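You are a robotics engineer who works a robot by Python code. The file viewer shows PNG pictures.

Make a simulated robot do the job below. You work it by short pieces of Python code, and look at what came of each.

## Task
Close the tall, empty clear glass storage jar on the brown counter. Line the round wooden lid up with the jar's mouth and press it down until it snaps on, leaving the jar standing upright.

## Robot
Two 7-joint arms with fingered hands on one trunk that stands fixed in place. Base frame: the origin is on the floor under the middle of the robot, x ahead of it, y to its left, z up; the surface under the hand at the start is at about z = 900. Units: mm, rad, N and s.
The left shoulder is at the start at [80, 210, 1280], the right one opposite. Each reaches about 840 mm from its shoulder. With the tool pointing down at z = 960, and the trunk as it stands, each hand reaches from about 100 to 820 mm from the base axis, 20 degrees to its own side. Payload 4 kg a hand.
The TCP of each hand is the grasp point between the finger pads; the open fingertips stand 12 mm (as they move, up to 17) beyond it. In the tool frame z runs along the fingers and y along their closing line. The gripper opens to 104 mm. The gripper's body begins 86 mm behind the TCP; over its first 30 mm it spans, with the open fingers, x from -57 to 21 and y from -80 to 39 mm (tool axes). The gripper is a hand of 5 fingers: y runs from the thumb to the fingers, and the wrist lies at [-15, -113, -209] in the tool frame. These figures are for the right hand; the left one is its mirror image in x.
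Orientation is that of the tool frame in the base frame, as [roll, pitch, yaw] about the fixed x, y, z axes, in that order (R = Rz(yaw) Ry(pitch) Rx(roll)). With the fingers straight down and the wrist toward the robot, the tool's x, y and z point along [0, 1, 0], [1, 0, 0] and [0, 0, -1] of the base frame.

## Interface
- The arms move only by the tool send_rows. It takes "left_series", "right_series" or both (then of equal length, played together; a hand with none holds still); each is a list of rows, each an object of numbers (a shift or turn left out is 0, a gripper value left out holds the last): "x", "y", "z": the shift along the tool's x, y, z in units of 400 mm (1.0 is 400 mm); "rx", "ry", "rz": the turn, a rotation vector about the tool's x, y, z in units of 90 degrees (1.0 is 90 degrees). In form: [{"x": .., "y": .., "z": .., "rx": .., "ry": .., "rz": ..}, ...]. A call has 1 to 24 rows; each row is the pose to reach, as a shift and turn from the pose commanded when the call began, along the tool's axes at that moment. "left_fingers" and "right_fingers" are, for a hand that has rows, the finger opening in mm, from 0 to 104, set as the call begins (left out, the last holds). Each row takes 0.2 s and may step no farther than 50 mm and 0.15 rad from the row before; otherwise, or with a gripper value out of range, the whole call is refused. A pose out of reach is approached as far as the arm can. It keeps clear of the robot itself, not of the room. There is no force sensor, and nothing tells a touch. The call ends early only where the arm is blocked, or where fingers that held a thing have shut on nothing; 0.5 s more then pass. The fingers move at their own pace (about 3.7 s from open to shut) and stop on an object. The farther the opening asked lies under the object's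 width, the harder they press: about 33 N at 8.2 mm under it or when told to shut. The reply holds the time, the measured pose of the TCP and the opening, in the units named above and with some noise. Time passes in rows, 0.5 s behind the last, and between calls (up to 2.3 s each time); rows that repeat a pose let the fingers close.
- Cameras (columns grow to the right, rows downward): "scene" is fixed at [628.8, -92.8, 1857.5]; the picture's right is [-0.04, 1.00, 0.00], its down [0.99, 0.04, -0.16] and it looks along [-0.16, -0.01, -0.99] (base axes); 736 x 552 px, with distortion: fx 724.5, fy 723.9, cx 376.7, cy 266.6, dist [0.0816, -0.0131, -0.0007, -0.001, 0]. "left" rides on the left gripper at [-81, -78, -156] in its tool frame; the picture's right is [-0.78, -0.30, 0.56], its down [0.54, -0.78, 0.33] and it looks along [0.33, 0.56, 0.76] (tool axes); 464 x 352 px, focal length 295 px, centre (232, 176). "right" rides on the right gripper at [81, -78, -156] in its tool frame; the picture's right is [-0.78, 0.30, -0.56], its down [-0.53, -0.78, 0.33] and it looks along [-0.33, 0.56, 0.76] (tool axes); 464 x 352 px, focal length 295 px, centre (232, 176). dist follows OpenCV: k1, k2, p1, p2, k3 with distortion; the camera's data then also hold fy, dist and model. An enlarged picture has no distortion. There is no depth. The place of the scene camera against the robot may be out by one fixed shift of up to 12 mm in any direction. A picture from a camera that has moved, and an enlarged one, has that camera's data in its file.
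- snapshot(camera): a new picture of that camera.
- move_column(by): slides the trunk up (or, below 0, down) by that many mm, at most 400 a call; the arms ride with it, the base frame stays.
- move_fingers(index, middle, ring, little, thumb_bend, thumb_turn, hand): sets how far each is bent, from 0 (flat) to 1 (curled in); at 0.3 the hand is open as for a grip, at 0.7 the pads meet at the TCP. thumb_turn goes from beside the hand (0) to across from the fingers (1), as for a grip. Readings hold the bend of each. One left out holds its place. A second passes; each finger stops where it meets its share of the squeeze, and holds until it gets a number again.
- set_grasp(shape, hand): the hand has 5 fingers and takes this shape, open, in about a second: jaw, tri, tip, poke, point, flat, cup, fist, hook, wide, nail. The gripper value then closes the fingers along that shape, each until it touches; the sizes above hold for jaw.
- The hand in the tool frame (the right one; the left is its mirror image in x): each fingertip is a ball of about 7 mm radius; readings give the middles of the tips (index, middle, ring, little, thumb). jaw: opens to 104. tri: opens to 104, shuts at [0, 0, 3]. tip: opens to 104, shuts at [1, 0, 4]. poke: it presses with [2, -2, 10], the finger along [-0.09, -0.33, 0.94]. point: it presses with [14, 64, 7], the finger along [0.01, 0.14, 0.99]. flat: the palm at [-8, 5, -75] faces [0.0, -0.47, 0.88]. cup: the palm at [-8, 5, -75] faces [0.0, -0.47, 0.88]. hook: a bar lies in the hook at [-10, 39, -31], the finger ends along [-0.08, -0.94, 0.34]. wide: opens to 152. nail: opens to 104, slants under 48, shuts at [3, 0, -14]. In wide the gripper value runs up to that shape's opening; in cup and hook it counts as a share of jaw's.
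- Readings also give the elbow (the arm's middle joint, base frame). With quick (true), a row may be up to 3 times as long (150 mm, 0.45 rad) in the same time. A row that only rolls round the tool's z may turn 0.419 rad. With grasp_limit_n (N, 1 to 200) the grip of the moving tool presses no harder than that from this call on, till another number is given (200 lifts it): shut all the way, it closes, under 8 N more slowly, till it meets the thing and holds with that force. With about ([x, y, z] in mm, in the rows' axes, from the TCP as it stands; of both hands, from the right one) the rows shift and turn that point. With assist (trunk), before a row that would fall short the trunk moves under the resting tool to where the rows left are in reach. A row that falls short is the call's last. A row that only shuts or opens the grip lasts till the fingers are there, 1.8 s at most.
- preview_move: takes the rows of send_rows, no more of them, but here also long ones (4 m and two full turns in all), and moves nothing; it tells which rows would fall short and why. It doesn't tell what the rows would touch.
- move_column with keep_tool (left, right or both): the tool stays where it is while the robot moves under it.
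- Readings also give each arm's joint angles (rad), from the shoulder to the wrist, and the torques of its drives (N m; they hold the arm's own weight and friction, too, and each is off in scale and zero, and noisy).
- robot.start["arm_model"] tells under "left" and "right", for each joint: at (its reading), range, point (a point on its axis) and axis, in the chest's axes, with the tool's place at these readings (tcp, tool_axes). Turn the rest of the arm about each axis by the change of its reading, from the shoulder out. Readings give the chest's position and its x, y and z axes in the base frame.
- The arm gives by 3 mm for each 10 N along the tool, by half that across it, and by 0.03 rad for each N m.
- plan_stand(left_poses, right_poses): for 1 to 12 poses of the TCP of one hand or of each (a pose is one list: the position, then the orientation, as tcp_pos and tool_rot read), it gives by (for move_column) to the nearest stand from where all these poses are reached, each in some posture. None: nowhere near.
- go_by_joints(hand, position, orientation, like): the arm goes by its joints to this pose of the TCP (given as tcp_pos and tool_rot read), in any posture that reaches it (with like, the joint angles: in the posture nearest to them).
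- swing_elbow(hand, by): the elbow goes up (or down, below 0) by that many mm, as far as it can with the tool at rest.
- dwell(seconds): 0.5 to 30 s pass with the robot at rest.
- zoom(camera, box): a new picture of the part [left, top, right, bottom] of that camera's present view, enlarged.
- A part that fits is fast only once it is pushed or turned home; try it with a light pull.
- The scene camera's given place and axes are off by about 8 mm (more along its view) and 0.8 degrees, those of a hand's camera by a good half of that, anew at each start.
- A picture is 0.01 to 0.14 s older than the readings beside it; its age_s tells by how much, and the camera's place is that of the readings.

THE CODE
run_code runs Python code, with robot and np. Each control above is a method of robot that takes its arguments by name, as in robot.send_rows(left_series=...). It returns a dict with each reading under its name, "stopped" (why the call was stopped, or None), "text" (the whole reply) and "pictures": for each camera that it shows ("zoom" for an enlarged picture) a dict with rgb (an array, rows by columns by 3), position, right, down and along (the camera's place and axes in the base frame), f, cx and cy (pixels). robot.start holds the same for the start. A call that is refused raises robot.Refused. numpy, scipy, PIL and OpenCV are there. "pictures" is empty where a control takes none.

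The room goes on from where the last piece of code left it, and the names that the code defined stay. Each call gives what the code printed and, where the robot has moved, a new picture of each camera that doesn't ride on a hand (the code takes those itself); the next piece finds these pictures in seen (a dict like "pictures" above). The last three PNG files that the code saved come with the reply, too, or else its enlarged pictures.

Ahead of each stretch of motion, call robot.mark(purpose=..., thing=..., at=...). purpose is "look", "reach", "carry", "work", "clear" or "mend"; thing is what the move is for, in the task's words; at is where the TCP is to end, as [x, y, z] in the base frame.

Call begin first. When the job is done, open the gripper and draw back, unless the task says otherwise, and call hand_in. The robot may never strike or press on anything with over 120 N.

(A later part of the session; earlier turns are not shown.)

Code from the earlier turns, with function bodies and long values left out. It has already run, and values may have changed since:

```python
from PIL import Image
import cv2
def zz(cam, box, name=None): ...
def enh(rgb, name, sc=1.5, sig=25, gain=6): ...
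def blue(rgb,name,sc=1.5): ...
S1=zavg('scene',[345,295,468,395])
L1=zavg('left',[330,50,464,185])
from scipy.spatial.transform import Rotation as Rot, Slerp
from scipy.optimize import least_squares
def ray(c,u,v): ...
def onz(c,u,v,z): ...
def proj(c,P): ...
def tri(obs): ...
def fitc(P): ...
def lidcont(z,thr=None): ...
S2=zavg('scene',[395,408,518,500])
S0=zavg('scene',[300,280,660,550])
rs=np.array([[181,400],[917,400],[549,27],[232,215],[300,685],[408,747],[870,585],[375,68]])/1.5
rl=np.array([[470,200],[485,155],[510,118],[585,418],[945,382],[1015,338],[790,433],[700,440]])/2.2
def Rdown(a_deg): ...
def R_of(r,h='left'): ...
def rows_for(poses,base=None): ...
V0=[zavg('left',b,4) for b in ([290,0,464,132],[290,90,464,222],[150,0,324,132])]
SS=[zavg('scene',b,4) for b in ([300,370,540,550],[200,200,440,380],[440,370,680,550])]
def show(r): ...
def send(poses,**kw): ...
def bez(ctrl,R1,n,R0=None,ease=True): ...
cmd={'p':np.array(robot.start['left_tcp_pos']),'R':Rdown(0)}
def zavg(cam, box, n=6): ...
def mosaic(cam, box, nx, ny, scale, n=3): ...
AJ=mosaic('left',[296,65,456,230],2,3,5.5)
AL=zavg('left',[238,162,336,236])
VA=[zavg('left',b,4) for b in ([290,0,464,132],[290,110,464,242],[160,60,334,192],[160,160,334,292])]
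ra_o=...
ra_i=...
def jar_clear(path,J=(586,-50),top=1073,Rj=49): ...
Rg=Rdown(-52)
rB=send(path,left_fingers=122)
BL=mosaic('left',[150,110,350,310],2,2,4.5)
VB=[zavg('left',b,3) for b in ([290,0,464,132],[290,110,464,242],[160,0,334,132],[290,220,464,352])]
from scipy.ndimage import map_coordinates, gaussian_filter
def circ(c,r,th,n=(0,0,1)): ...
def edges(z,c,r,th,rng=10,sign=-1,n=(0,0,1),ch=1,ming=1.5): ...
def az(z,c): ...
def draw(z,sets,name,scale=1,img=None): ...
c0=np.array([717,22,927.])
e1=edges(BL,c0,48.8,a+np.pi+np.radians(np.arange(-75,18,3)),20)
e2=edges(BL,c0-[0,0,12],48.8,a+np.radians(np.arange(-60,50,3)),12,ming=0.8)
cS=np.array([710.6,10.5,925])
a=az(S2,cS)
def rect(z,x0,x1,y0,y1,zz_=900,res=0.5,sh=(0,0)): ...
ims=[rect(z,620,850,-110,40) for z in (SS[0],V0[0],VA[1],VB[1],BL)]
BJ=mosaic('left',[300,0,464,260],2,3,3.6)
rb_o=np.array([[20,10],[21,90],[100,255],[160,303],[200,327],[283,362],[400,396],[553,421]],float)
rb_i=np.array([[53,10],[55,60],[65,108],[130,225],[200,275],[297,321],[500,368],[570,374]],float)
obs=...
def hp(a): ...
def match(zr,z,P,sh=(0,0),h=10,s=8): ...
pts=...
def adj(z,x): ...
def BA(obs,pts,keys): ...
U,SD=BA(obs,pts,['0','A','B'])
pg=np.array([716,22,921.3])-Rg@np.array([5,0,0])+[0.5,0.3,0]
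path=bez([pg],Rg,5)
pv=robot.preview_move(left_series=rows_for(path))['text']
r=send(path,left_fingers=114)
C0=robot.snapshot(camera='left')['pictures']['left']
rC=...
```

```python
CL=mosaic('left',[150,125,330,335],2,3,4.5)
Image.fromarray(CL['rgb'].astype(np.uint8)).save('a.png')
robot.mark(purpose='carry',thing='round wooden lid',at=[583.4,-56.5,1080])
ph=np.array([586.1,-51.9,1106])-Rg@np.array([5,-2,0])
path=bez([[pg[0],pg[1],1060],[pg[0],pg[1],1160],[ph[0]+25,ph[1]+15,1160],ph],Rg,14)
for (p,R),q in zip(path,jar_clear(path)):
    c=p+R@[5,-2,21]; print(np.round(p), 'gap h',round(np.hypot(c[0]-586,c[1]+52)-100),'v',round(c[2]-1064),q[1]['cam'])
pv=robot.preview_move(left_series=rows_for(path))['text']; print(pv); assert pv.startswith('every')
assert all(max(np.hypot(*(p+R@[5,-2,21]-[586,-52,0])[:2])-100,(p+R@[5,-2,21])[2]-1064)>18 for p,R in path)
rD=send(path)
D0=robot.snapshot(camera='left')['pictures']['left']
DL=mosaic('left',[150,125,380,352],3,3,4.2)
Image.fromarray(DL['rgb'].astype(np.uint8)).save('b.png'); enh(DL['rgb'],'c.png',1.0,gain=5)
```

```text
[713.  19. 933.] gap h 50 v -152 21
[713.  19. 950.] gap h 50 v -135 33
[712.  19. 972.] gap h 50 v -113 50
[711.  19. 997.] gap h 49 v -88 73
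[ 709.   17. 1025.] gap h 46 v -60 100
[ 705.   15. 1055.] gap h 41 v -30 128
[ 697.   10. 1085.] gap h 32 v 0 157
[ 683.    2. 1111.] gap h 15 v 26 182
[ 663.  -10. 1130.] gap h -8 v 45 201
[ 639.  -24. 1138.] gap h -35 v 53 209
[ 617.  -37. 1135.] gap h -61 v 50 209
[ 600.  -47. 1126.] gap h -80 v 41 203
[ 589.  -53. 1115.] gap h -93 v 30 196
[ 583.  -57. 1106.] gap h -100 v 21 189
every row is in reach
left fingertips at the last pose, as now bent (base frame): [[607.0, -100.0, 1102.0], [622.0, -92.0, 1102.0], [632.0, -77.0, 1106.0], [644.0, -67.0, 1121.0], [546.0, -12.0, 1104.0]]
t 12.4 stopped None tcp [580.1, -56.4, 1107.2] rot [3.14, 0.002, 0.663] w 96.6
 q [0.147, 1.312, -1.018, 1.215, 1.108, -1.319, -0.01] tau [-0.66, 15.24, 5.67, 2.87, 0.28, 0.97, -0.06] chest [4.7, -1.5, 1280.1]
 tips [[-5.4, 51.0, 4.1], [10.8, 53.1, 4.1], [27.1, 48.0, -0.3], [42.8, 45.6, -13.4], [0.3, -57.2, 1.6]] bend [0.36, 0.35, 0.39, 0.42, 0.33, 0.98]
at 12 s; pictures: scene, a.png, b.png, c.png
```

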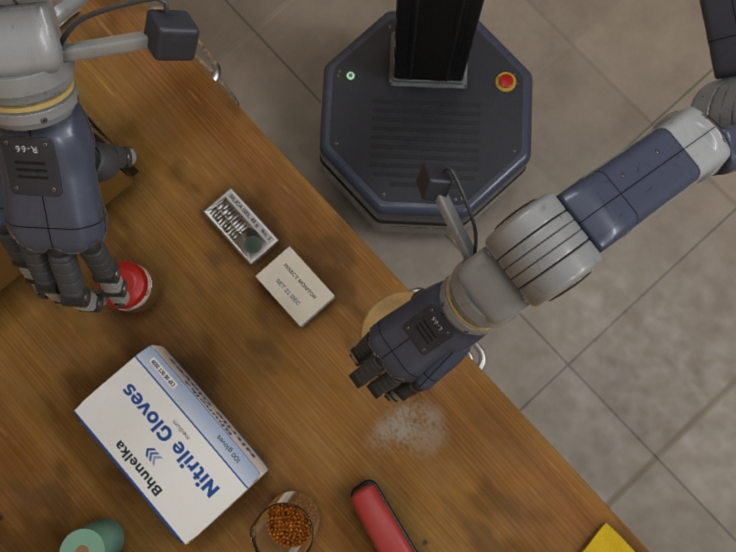

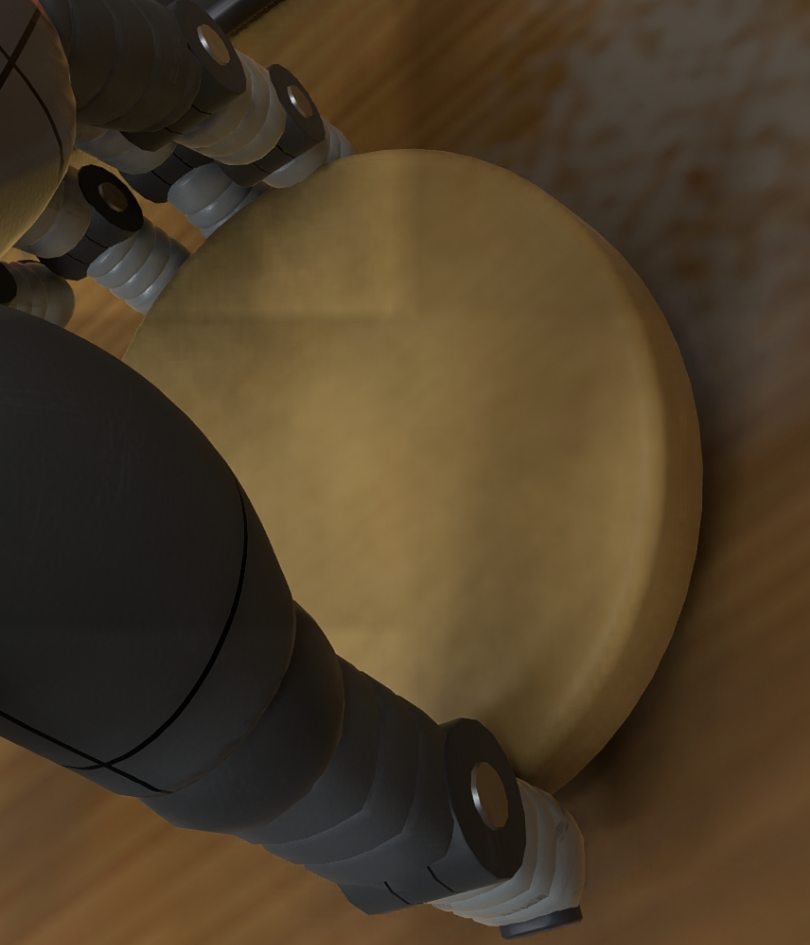

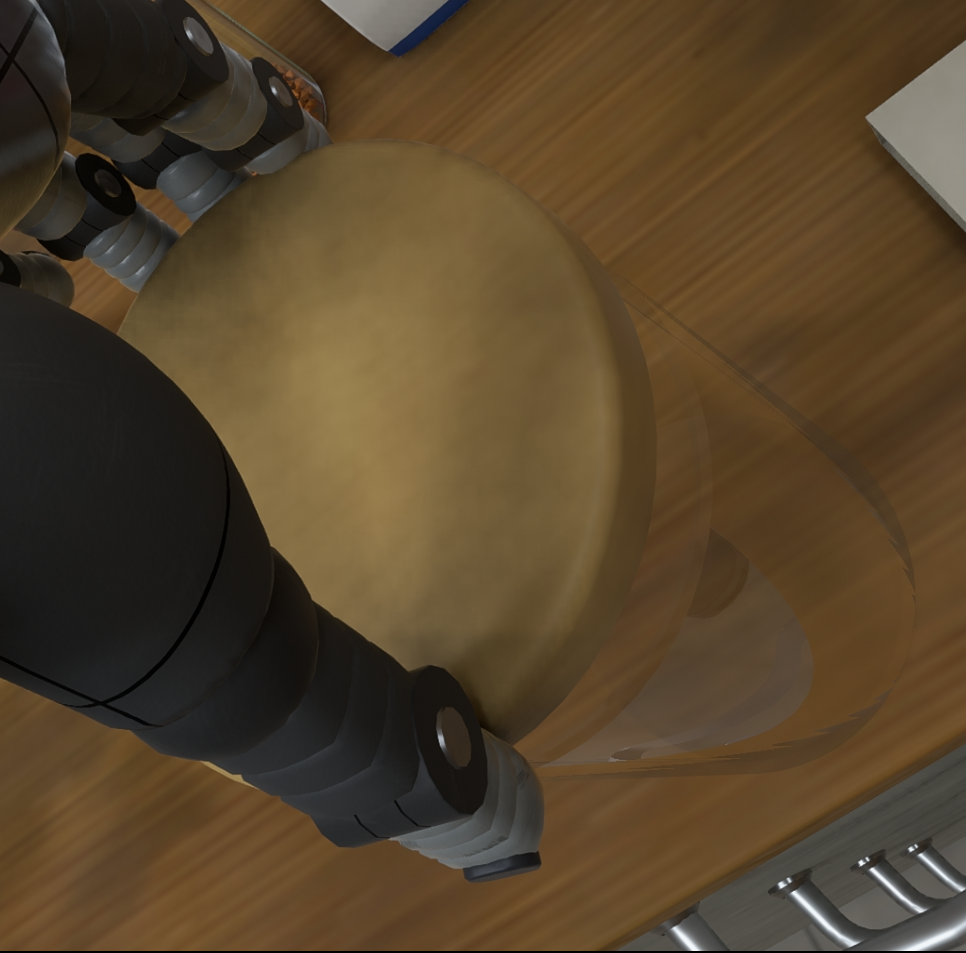

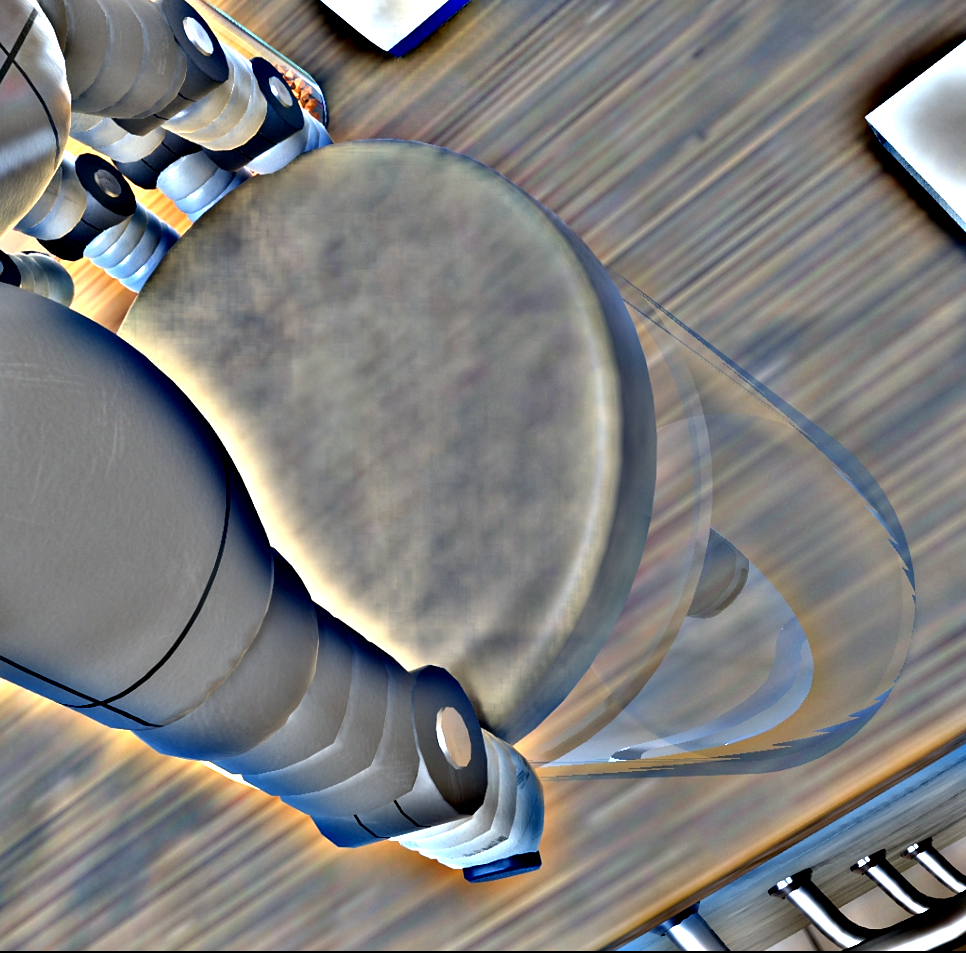

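```python
rd_o=np.array([[680,345],[696,385],[706,420],[713,480],[711,527],[703,575],[688,617],[665,660],[635,698],[590,738],[555,760]],float)
Dc=adj(DL,U['m']); Cc=adj(CL,U['m'])
J=U['jar']; Ld=U['lid']
def fitR(P,R,c0):
    s=least_squares(lambda c:np.hypot(P[:,0]-c[0],P[:,1]-c[1])-R,c0,loss='soft_l1',f_scale=.2); return s.x, np.median(np.abs(s.fun))
print('jar in D',fitR(onz(Dc,rd_o[:,0],rd_o[:,1],J[2]),J[3],J[:2]),fitc(onz(Dc,rd_o[:,0],rd_o[:,1],J[2])))
def lidfit(c,r,name=None,dz=None):
    p=np.array(r['left_tcp_pos']); R=R_of(r); c0=p+R@[5,-2,0]; c0[2]=p[2]+(Ld[2]-921.3) if dz is None else dz; a=az(c,c0); hb=Ld[2]-Ld[3]
    e1=edges(c,c0,Ld[4],a+np.pi+np.radians(np.arange(-100,0,3)),10,sign=0,ming=.6); e2=edges(c,c0-[0,0,hb],Ld[4],a+np.radians(np.arange(-35,65,3)),8,sign=0,ming=0.4,ch=0)
    P=np.vstack([onz(c,e1[:,0],e1[:,1],c0[2]),onz(c,e2[:,0],e2[:,1],c0[2]-hb)])
    cc,e=fitR(P,Ld[4],c0[:2]); print('lid',cc,e,'far only',fitR(P[:len(e1)],Ld[4],cc),'near only',fitR(P[len(e1):],Ld[4],cc),'in tool',R.T@(np.r_[cc,c0[2]]-p))
    if name: draw(c,[(e1,(255,0,0)),(e2,(0,0,255)),(proj(c,circ(J[:3],J[3],np.arange(0,6.28,.06))),(0,255,0)),(proj(c,circ([J[0],J[1],U['zt']],J[3],np.arange(0,6.28,.06))),(0,255,255))],name)
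    return cc
lidfit(Cc,rC); lc=lidfit(Dc,rD,'a.png')
SD1=zavg('scene',[340,280,500,400]); Sc=adj(SD1,U['s'])
zt=rD['left_tcp_pos'][2]+3.3
e=edges(Sc,[lc[0],lc[1],zt],Ld[4],np.radians(np.arange(180,265,3)),8,sign=-1,ming=.6)
print('scene lid',fitR(onz(Sc,e[:,0],e[:,1],zt),Ld[4],lc))
draw(Sc,[(e,(255,0,0)),(proj(Sc,circ([J[0],J[1],zt],Ld[4],np.arange(0,6.28,.06))),(0,255,0))],'b.png',1.5)
print(J)
```

```text
jar in D (array([584.398, -53.762]), np.float64(0.13141191581931366)) (np.float64(584.0391253276921), np.float64(-53.72443516285557), np.float64(49.583140588761836), np.float64(0.12886687781248604))
lid [713.699  24.253] 0.3870342654252923 far only (array([713.185,  23.497]), np.float64(0.2847646281617884)) near only (array([713.802,  24.73 ]), np.float64(0.34246287077289495)) in tool [ 4.368 -1.853 -3.259]
lid [581.967 -52.199] 0.3424471226388732 far only (array([581.183, -52.604]), np.float64(0.20149570458172406)) near only (array([582.207, -51.624]), np.float64(0.28843971953057235)) in tool [ 4.051 -2.157 -3.268]
scene lid (array([582.966, -52.471]), np.float64(0.11226842131839732))
[ 586.08   -51.867 1063.615   49.895   47.055]
at 12 s; pictures: a.png, b.png
```

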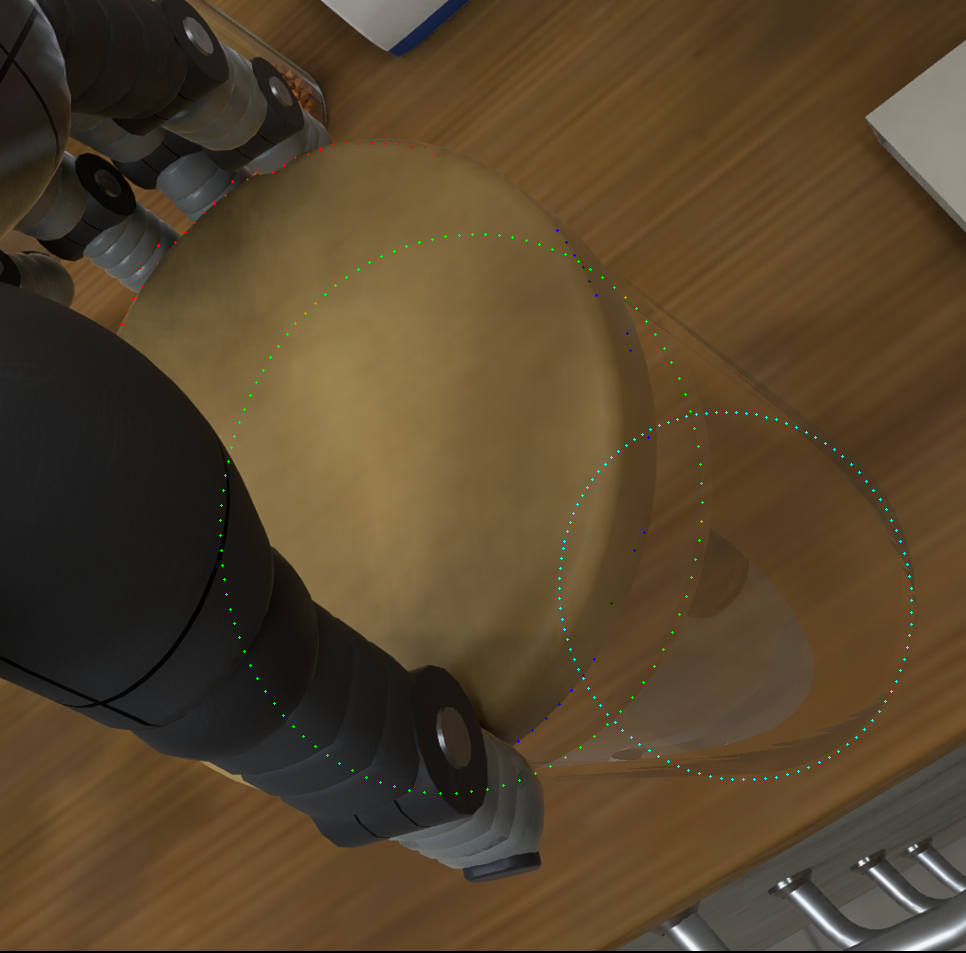

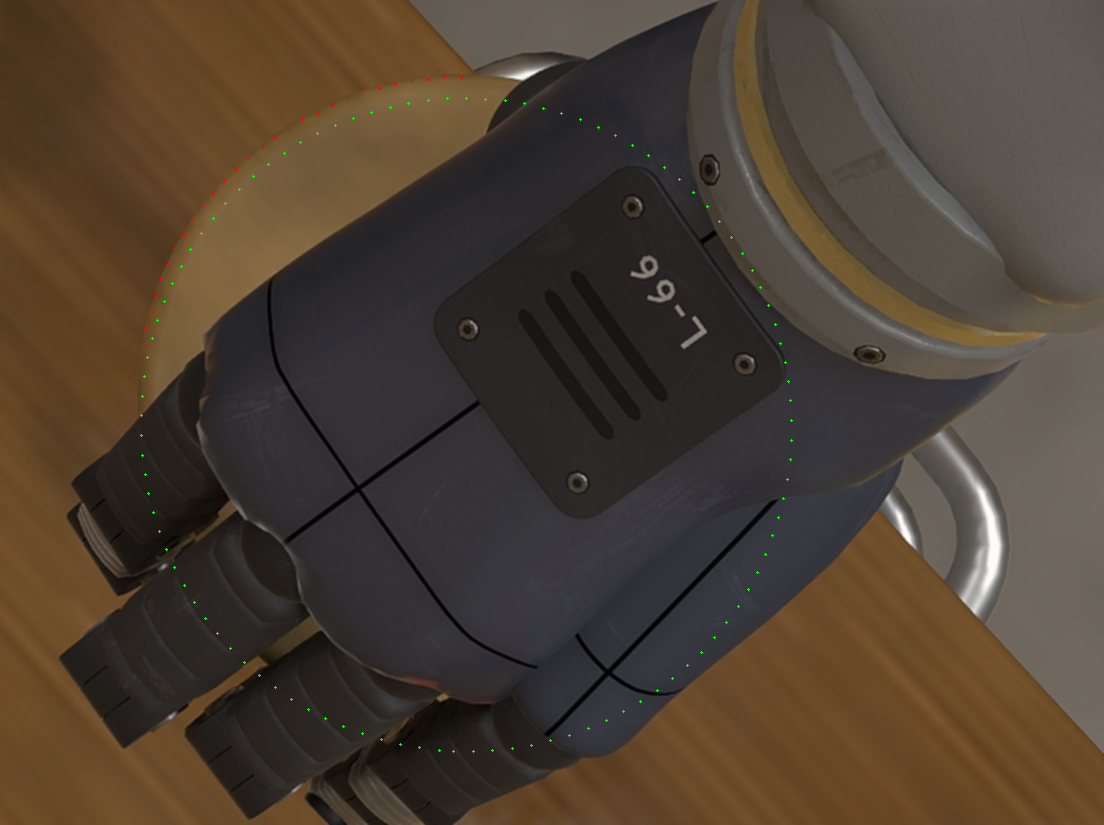

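```python
def polar(z,c,r0,r1,name=None,n=(0,0,1),gain=6,sig=25):
    th=np.radians(np.arange(0,360,.3)); rr=np.arange(r0,r1,.05); a=z['rgb'].astype(np.float32); a=128+gain*(a-cv2.GaussianBlur(a,(0,0),sig))
    uv=np.array([proj(z,circ(c,r,th,n)) for r in rr]).astype(np.float32)
    o=np.clip(cv2.remap(a,uv[...,0],uv[...,1],cv2.INTER_LINEAR),0,255).astype(np.uint8)
    for r in (47,50): o[int(round((r-r0)/.05)),::6]=[255,0,0]
    return o
S1c=adj(S1,U['s']); Ac=adj(AJ,U['m']+U['k']['A'])
Image.fromarray(np.vstack([polar(S1c,J[:3],43,55),polar(Ac,J[:3],43,55),polar(Dc,[584.4,-53.76,J[2]],43,55)])).save('a.png')
Image.fromarray(np.vstack([polar(Sc,[583,-52.5,zt],43,55,gain=3),polar(Dc,[582,-52.2,zt],43,55,gain=4),polar(Dc,[582,-52.2,zt-14.7],43,55,gain=4),polar(adj(S2,U['s']),Ld[:3],43,55,gain=2)])).save('b.png')
print(DL['position'],DL['along'],DL['right'], np.array(rD['left_tcp_pos'])+R_of(rD)@[-81,-78,-156])
print(BL['position'],BL['along'],BL['right'], np.array(rB['left_tcp_pos'])+R_of(rB)@[-81,-78,-156])
Image.fromarray(cv2.resize(D0['rgb'],None,fx=2,fy=2)).save('c.png')
```

```text
[ 467.1  -44.6 1263.2] [ 0.603 -0.235 -0.763] [-0.796 -0.245 -0.553] [ 468.345  -44.391 1263.237]
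[ 596.7   31.3 1131. ] [ 0.604 -0.235 -0.762] [-0.795 -0.243 -0.555] [ 596.399   30.417 1130.076]
at 12 s; pictures: a.png, b.png, c.png
```

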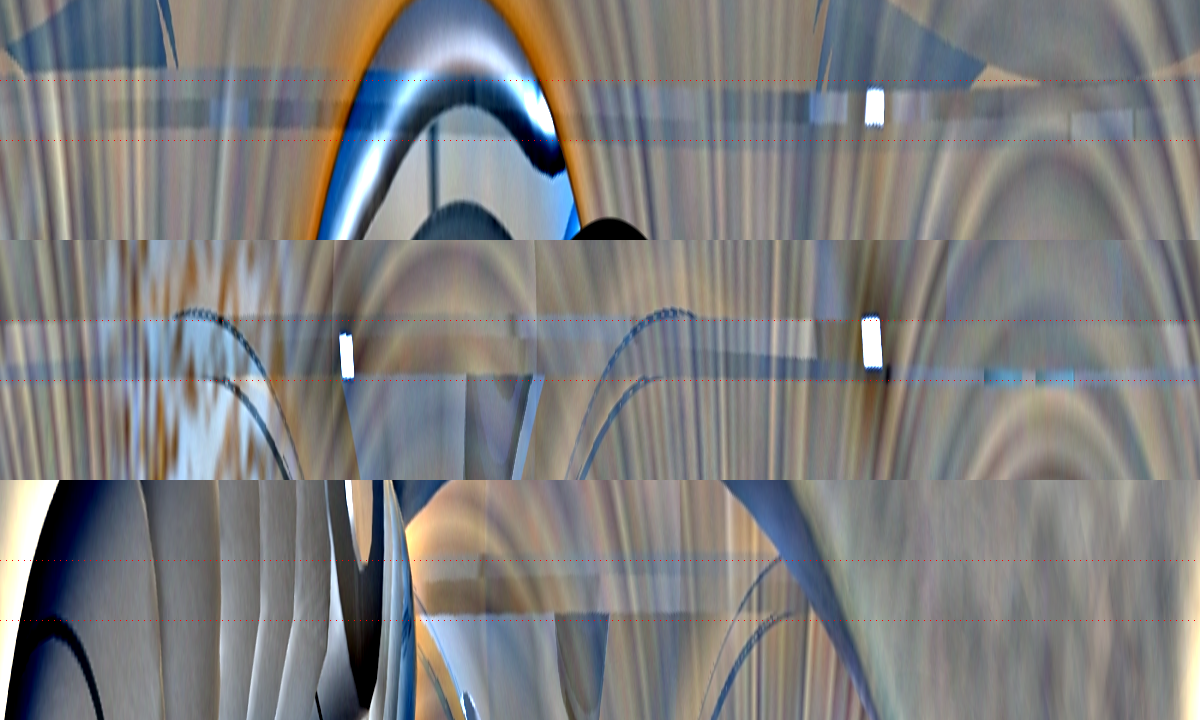

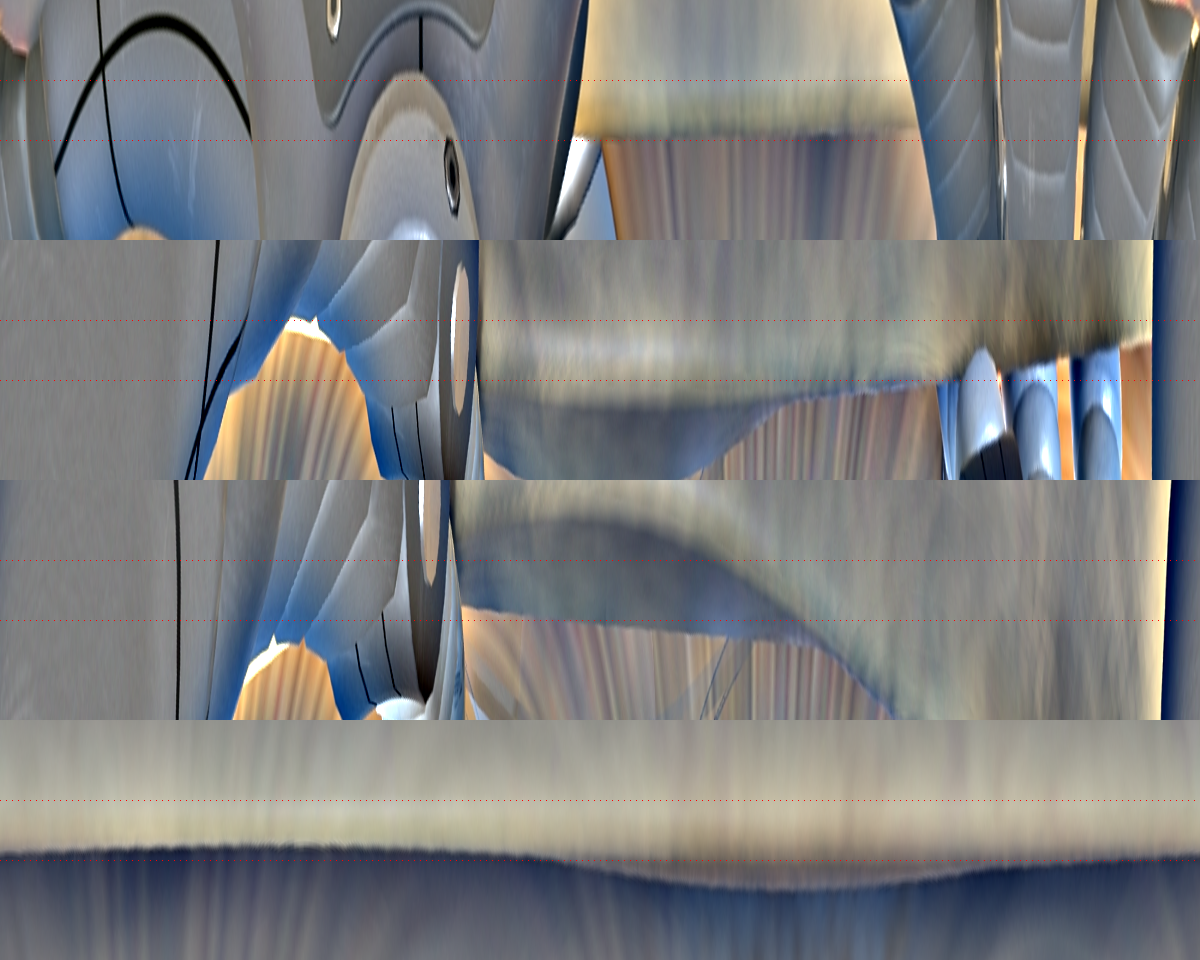

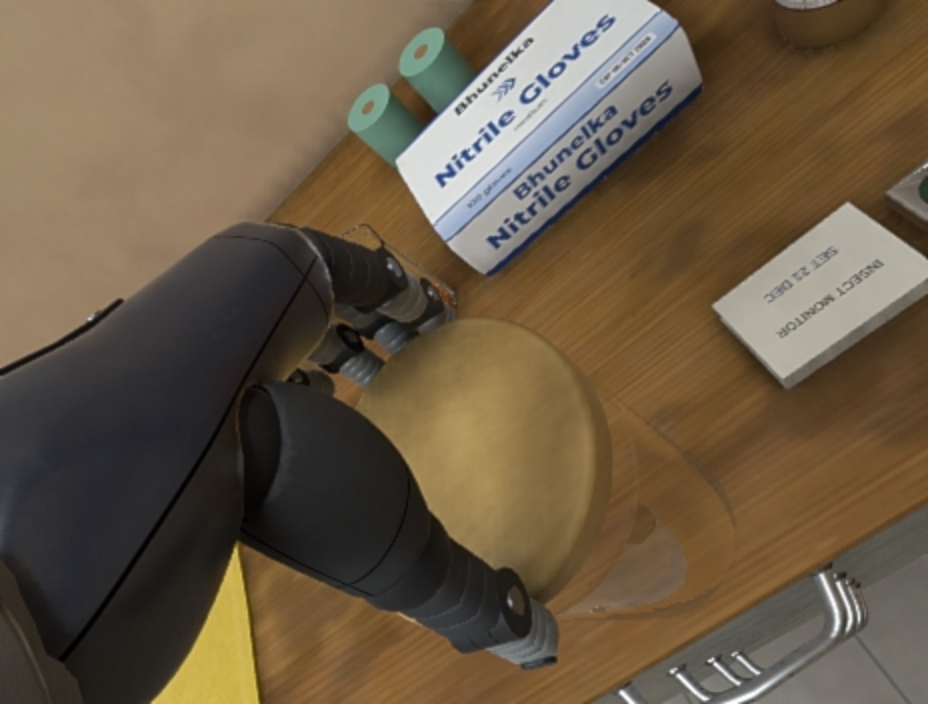

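```python
AM=robot.start['arm_model']['left']
def fk(q):
    R=np.eye(3); t=np.zeros(3); ax=[];pt=[]
    for i in range(7):
        a=R@np.array(AM['axis'][i]); p=R@np.array(AM['point'][i])+t; ax.append(a); pt.append(p)
        Q=Rot.from_rotvec(a/np.linalg.norm(a)*(q[i]-AM['at'][i])).as_matrix(); R=Q@R; t=Q@(t-p)+p
    tcp=R@np.array(AM['tcp'])+t
    Jm=np.array([np.r_[np.cross(a,(tcp-p)/1000),a] for a,p in zip(ax,pt)]).T
    return tcp,Jm
def wrench(r,r0):
    _,Jm=fk(r['left_joint angles']); d=np.array(r['left_joint torques'])-np.array(r0['left_joint torques'])
    w=1/np.array([.5,.5,.3,.3,.1,.1,.05])
    A=np.vstack([Jm.T*w[:,None],np.diag([.02,.02,.001,1,1,1])]); return np.linalg.lstsq(A,np.r_[d*w,np.zeros(6)],rcond=None)[0]
p0=cmd['p'].copy()
rE=send([(p0+[1.7,-0.2,-5],Rg),(p0+[2.8,-0.3,-12],Rg),(p0+[2.8,-0.3,-18],Rg)])
def look(r,c):
    zt=r['left_tcp_pos'][2]+3.3
    Sx=adj(zavg('scene',[340,280,500,400]),U['s']); H=adj(mosaic('left',[150,125,380,352],3,3,4.2),U['m'])
    Image.fromarray(np.vstack([polar(Sx,[585.9,-52.45,zt],43,55,gain=3),polar(H,[c[0],c[1],zt],43,55,gain=4),polar(H,[c[0],c[1],zt-14.7],43,55,gain=4),polar(H,[c[0],c[1],J[2]],43,55)])).save('a.png')
    Image.fromarray(np.clip(H['rgb']*1.4,0,255).astype(np.uint8)).save('b.png')
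    return Sx,H
ES,EH=look(rE,(584.6,-53.7)); print(EH['position']-Dc['position'], fk(rE['left_joint angles'])[0]-fk(rD['left_joint angles'])[0], wrench(rE,rD))
```

```text
t 13.5 stopped None tcp [582.4, -56.9, 1086.8] rot [3.14, 0.002, 0.663] w 96.6
 q [0.147, 1.276, -1.028, 1.201, 1.089, -1.286, -0.03] tau [-0.47, 14.7, 5.34, 3.26, 0.2, 0.95, -0.02] chest [4.7, -1.5, 1280.1]
 tips [[-5.4, 51.0, 4.1], [10.8, 53.1, 4.1], [27.1, 48.0, -0.3], [42.8, 45.6, -13.4], [0.3, -57.2, 1.6]] bend [0.36, 0.35, 0.39, 0.42, 0.33, 0.98]
[  4.803   1.203 -19.002] [  4.007   0.114 -18.673] [-2.651  0.97  -1.349 -0.284 -0.652  0.291]
at 13 s; pictures: scene, a.png, b.png
```

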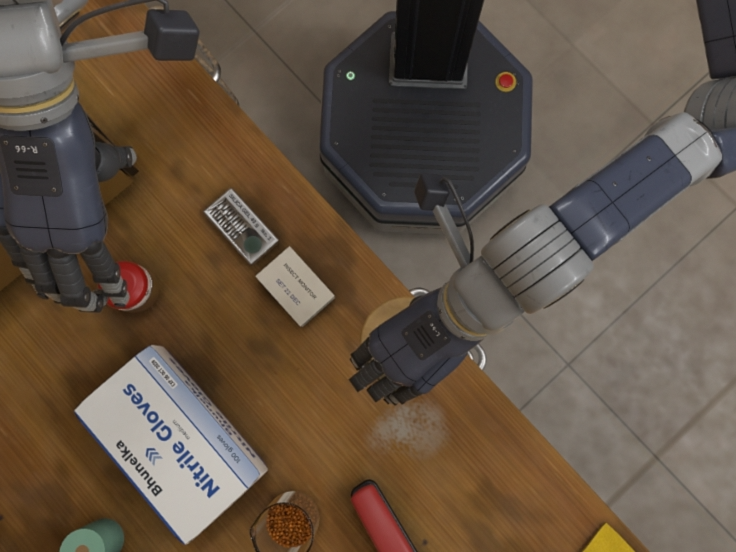

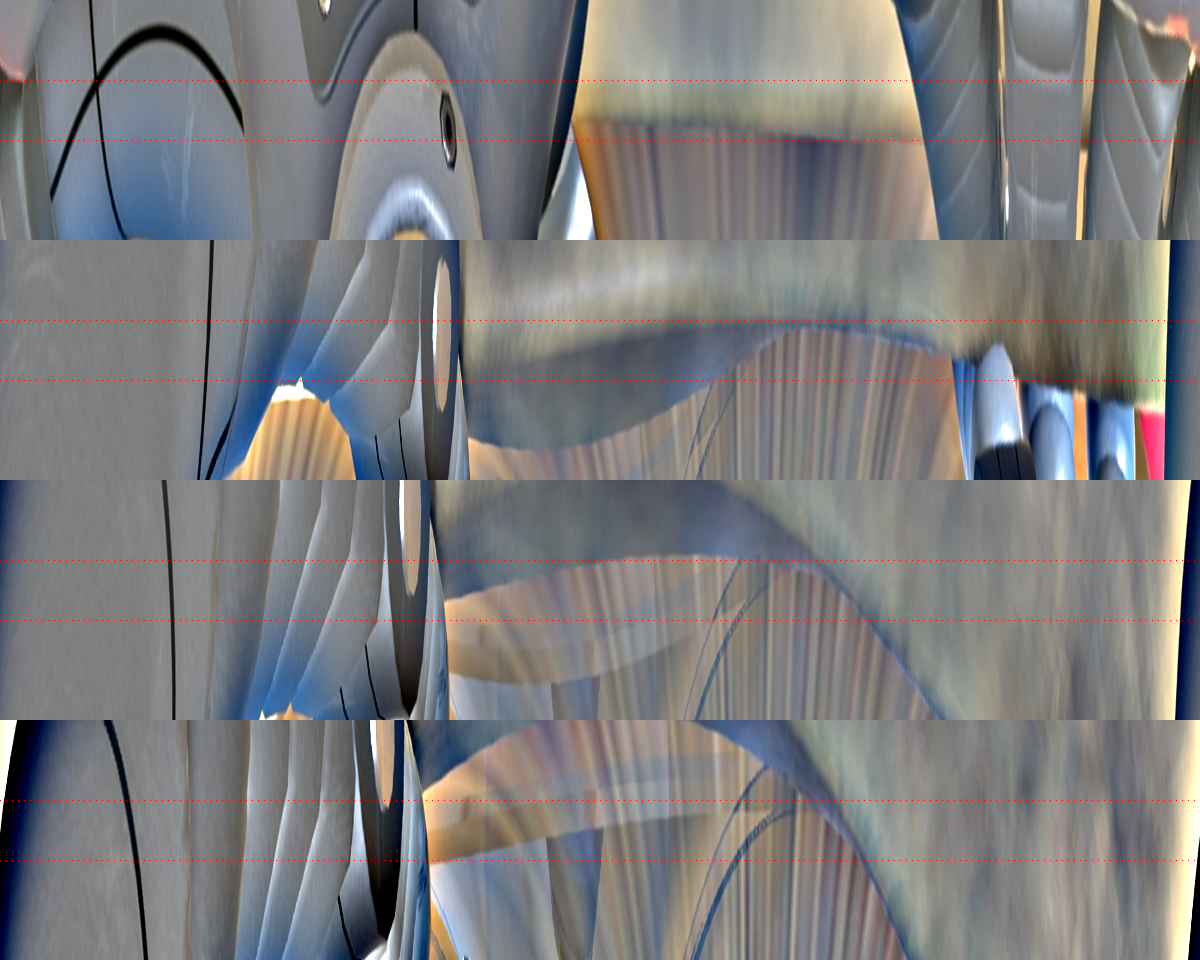

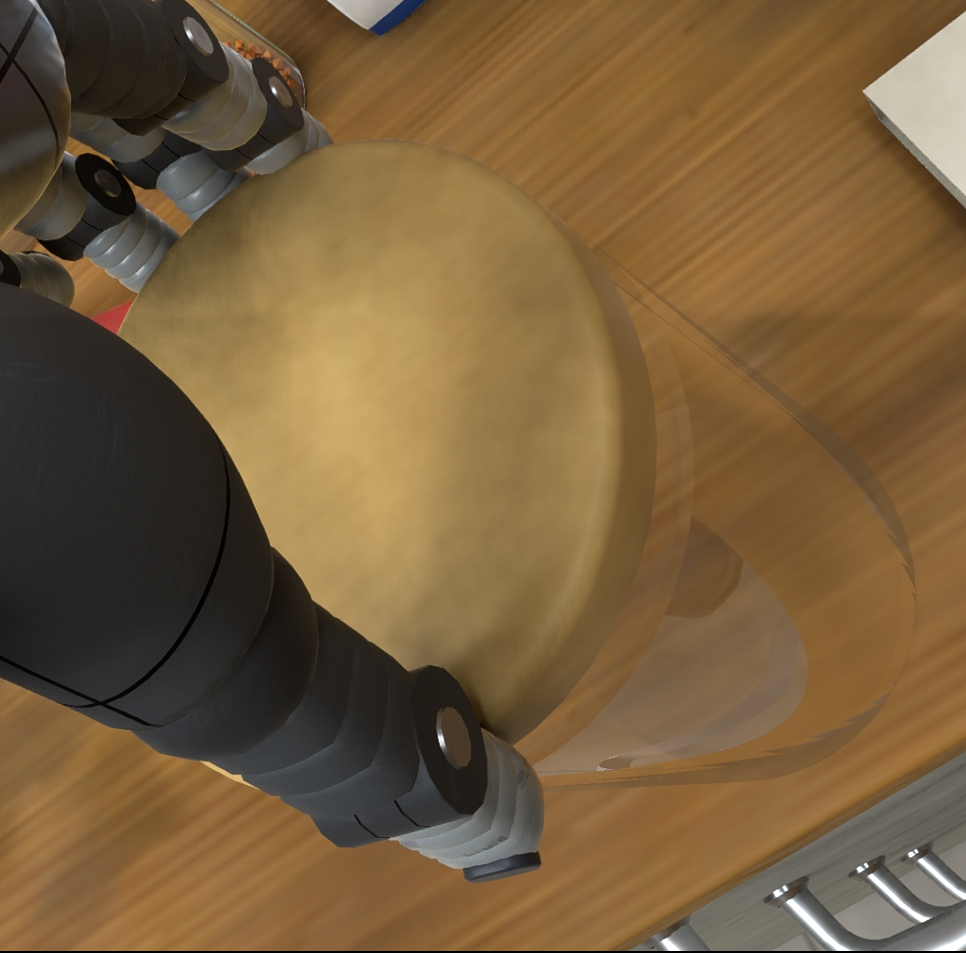

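```python
p0=cmd['p'].copy()
robot.mark(purpose='carry',thing='round wooden lid',at=[583,-57,1075])
rF=send([(p0+[-0.6,0,-3],Rg),(p0+[-0.7,0,-7],Rg),(p0+[-0.7,0,-11],Rg),(p0+[-0.7,0,-14],Rg)])
FS,FH=look(rF,(585.9,-52.5)); print(cmd['p'],FH['position']-Dc['position'], fk(rF['left_joint angles'])[0]-fk(rE['left_joint angles'])[0], wrench(rF,rE))
```

```text
t 14.6 stopped None tcp [582.8, -57.4, 1077.6] rot [3.14, -0.002, 0.663] w 96.1
 q [0.147, 1.251, -1.037, 1.203, 1.073, -1.269, -0.033] tau [-0.82, 13.41, 4.29, 2.6, 0.19, 0.74, -0.07] chest [3.7, -1.4, 1279.8]
 tips [[-5.4, 51.0, 4.1], [9.7, 53.5, 3.5], [27.2, 48.4, 1.0], [42.8, 45.6, -13.4], [0.3, -57.2, 1.6]] bend [0.37, 0.35, 0.39, 0.42, 0.33, 0.98]
[ 585.491  -56.854 1074.   ] [  3.203  -0.199 -30.006] [ -0.907  -1.122 -12.292] [ 1.187 -1.177 -3.166  0.115  0.172 -0.091]
at 15 s; pictures: scene, a.png, b.png
```

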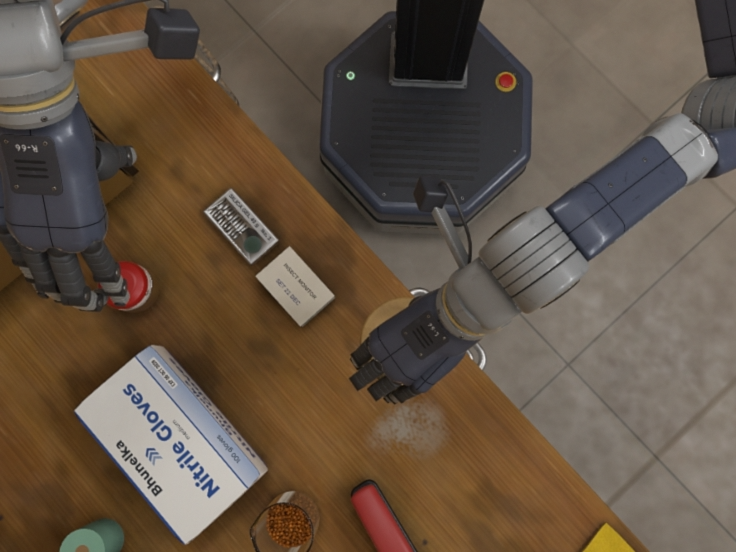

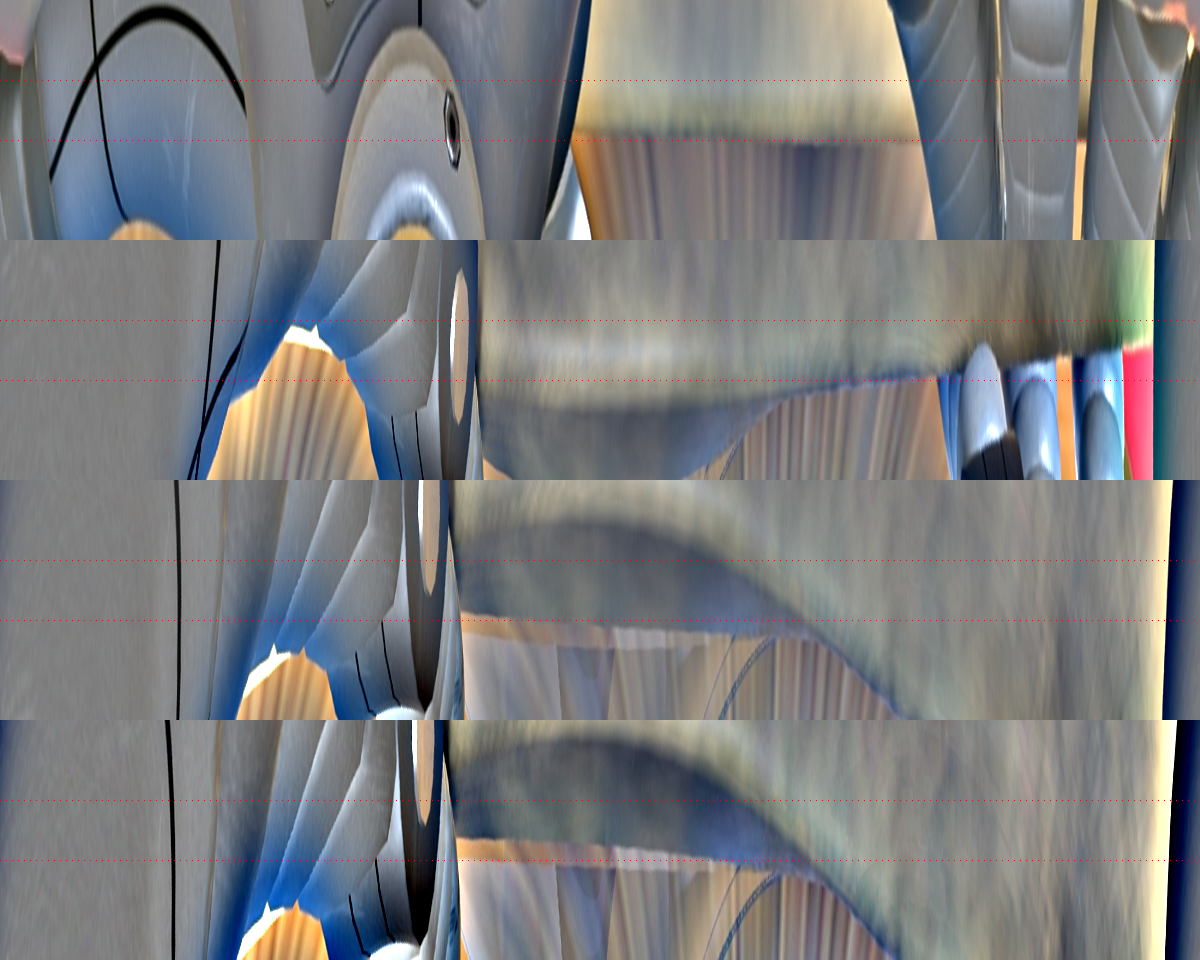

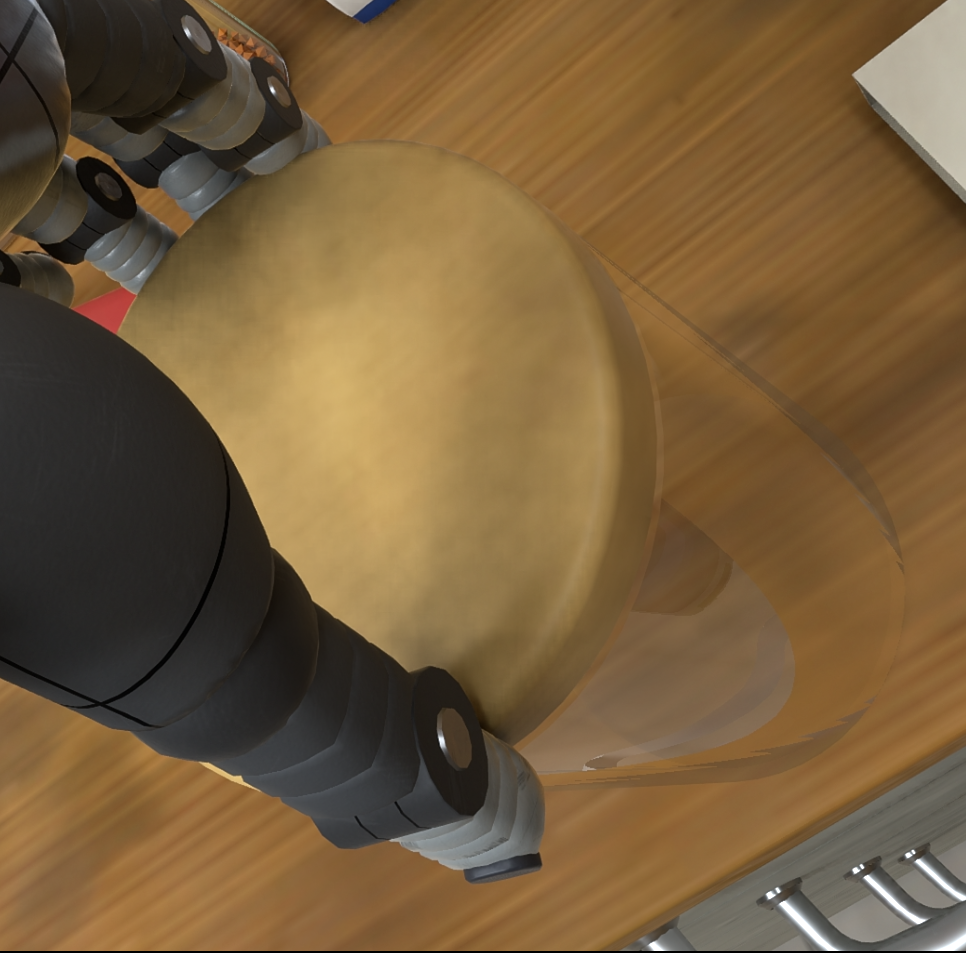

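```python
p0=cmd['p'].copy()
robot.mark(purpose='work',thing='round wooden lid',at=[583,-57,1074])
rG=send([(p0+[0,0,-2],Rg),(p0+[0,0,-5],Rg),(p0+[0,0,-8],Rg),(p0+[0,0,-10],Rg),(p0+[0,0,-12],Rg)],grasp_limit_n=200)
GS,GH=look(rG,(585.9,-52.5)); print(cmd['p'],GH['position']-Dc['position'], fk(rG['left_joint angles'])[0]-fk(rE['left_joint angles'])[0], wrench(rG,rE))
```

```text
t 15.9 stopped None tcp [582.3, -56.0, 1075.1] rot [3.139, -0.001, 0.659] w 96.6
 q [0.152, 1.26, -1.059, 1.192, 1.091, -1.248, -0.038] tau [-0.93, 4.79, -1.06, -0.79, -0.25, -0.61, -0.22] chest [1.1, 0.7, 1279.2]
 tips [[-5.4, 51.0, 4.1], [11.2, 52.2, 3.9], [28.4, 47.9, -0.1], [42.8, 45.6, -13.4], [0.3, -57.2, 1.6]] bend [0.37, 0.35, 0.39, 0.42, 0.33, 0.98]
[ 585.491  -56.854 1062.   ] [  3.612   0.307 -33.215] [  1.767  -1.137 -14.59 ] [  3.047  -2.089 -22.331  -0.305  -0.023  -0.129]
at 16 s; pictures: scene, a.png, b.png
```

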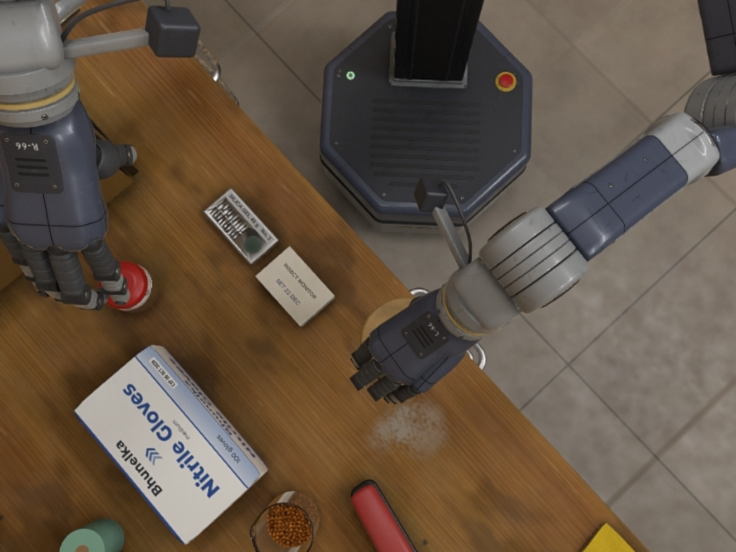

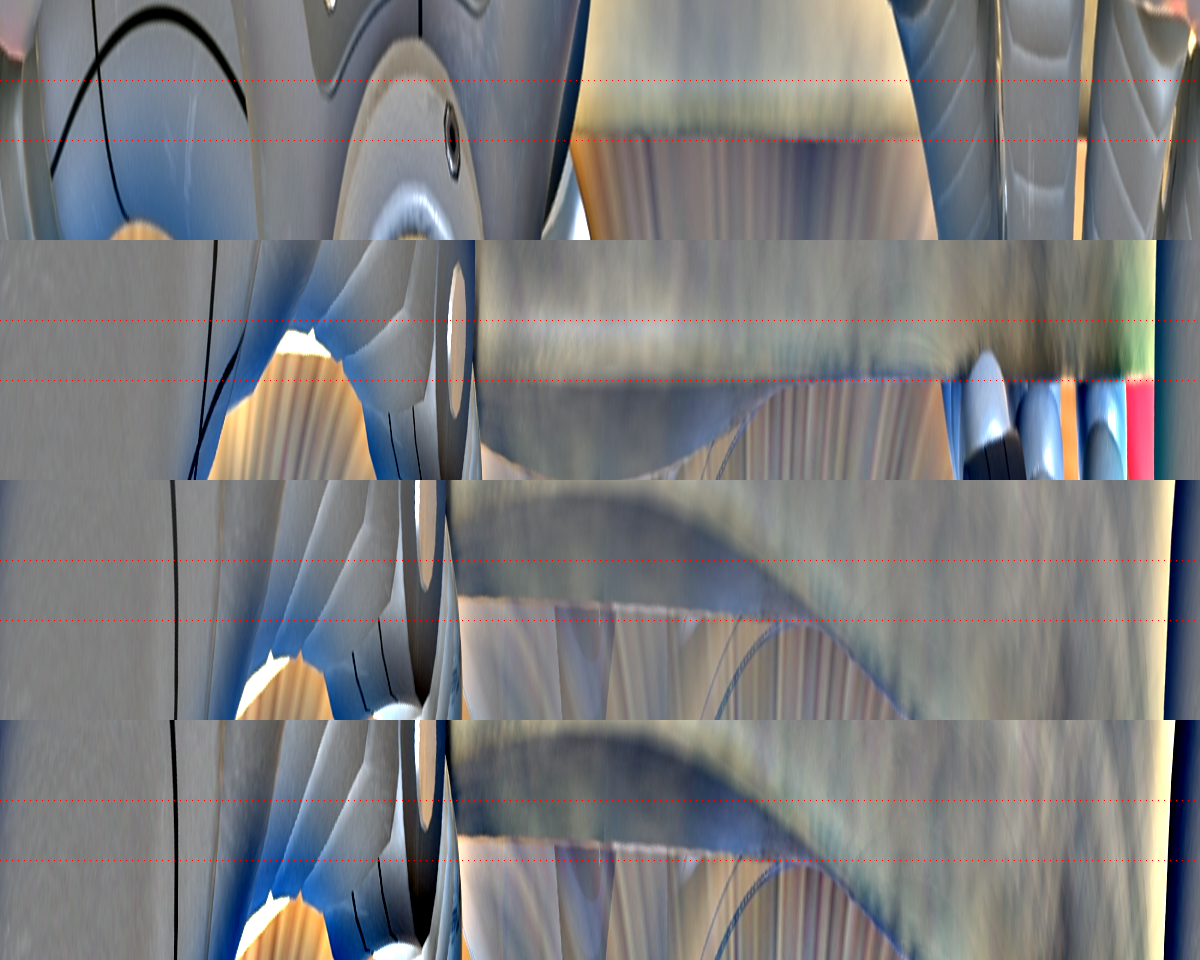

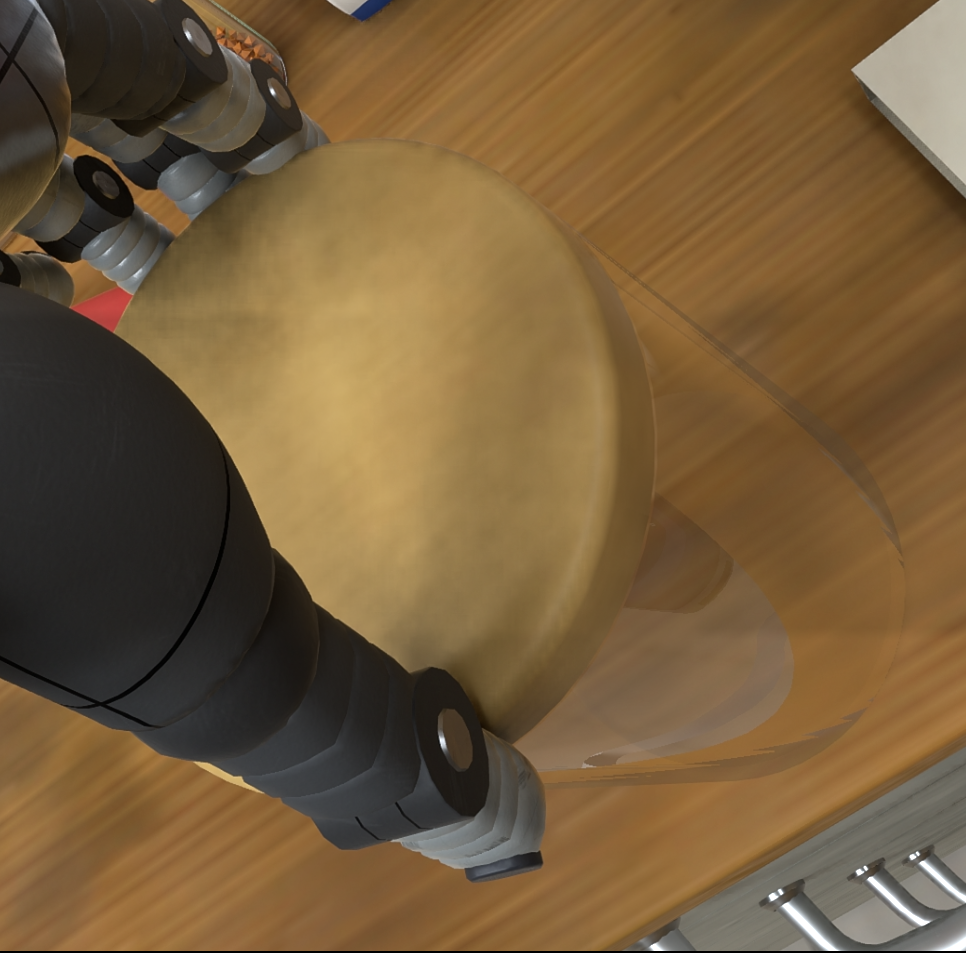

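```python
G2=zavg('left',[265,205,343,263],4)
p0=cmd['p'].copy()
rH=send([(p0+[0,0,-4],Rg),(p0+[0,0,-7],Rg),(p0+[0,0,-9],Rg)])
HS,HH=look(rH,(585.9,-52.5)); print(cmd['p'],HH['position']-Dc['position'], fk(rH['left_joint angles'])[0]-fk(rE['left_joint angles'])[0], wrench(rH,rE))
H2=zavg('left',[265,205,343,263],4)
Image.fromarray(cv2.resize(np.clip(np.hstack([G2['rgb'],H2['rgb']])*1.5,0,255).astype(np.uint8),None,fx=1.5,fy=1.5)).save('c.png')
```

```text
t 16.8 stopped None tcp [582.7, -57.1, 1073.6] rot [3.129, -0.006, 0.659] w 96.9
 q [0.152, 1.253, -1.058, 1.19, 1.084, -1.236, -0.042] tau [-1.24, -2.77, -5.91, -2.36, -0.21, -2.12, -0.27] chest [-1.1, 0.4, 1280.9]
 tips [[-4.8, 50.5, 3.4], [11.2, 52.2, 3.9], [28.4, 47.9, -0.1], [42.8, 45.6, -13.4], [-0.4, -58.2, 2.7]] bend [0.37, 0.35, 0.39, 0.42, 0.34, 0.98]
[ 585.491  -56.854 1053.   ] [  1.213   0.2   -35.142] [  3.878  -1.742 -16.613] [ -1.979  -1.034 -38.207  -0.993  -1.066   0.199]
at 17 s; pictures: scene, a.png, b.png, c.png
```

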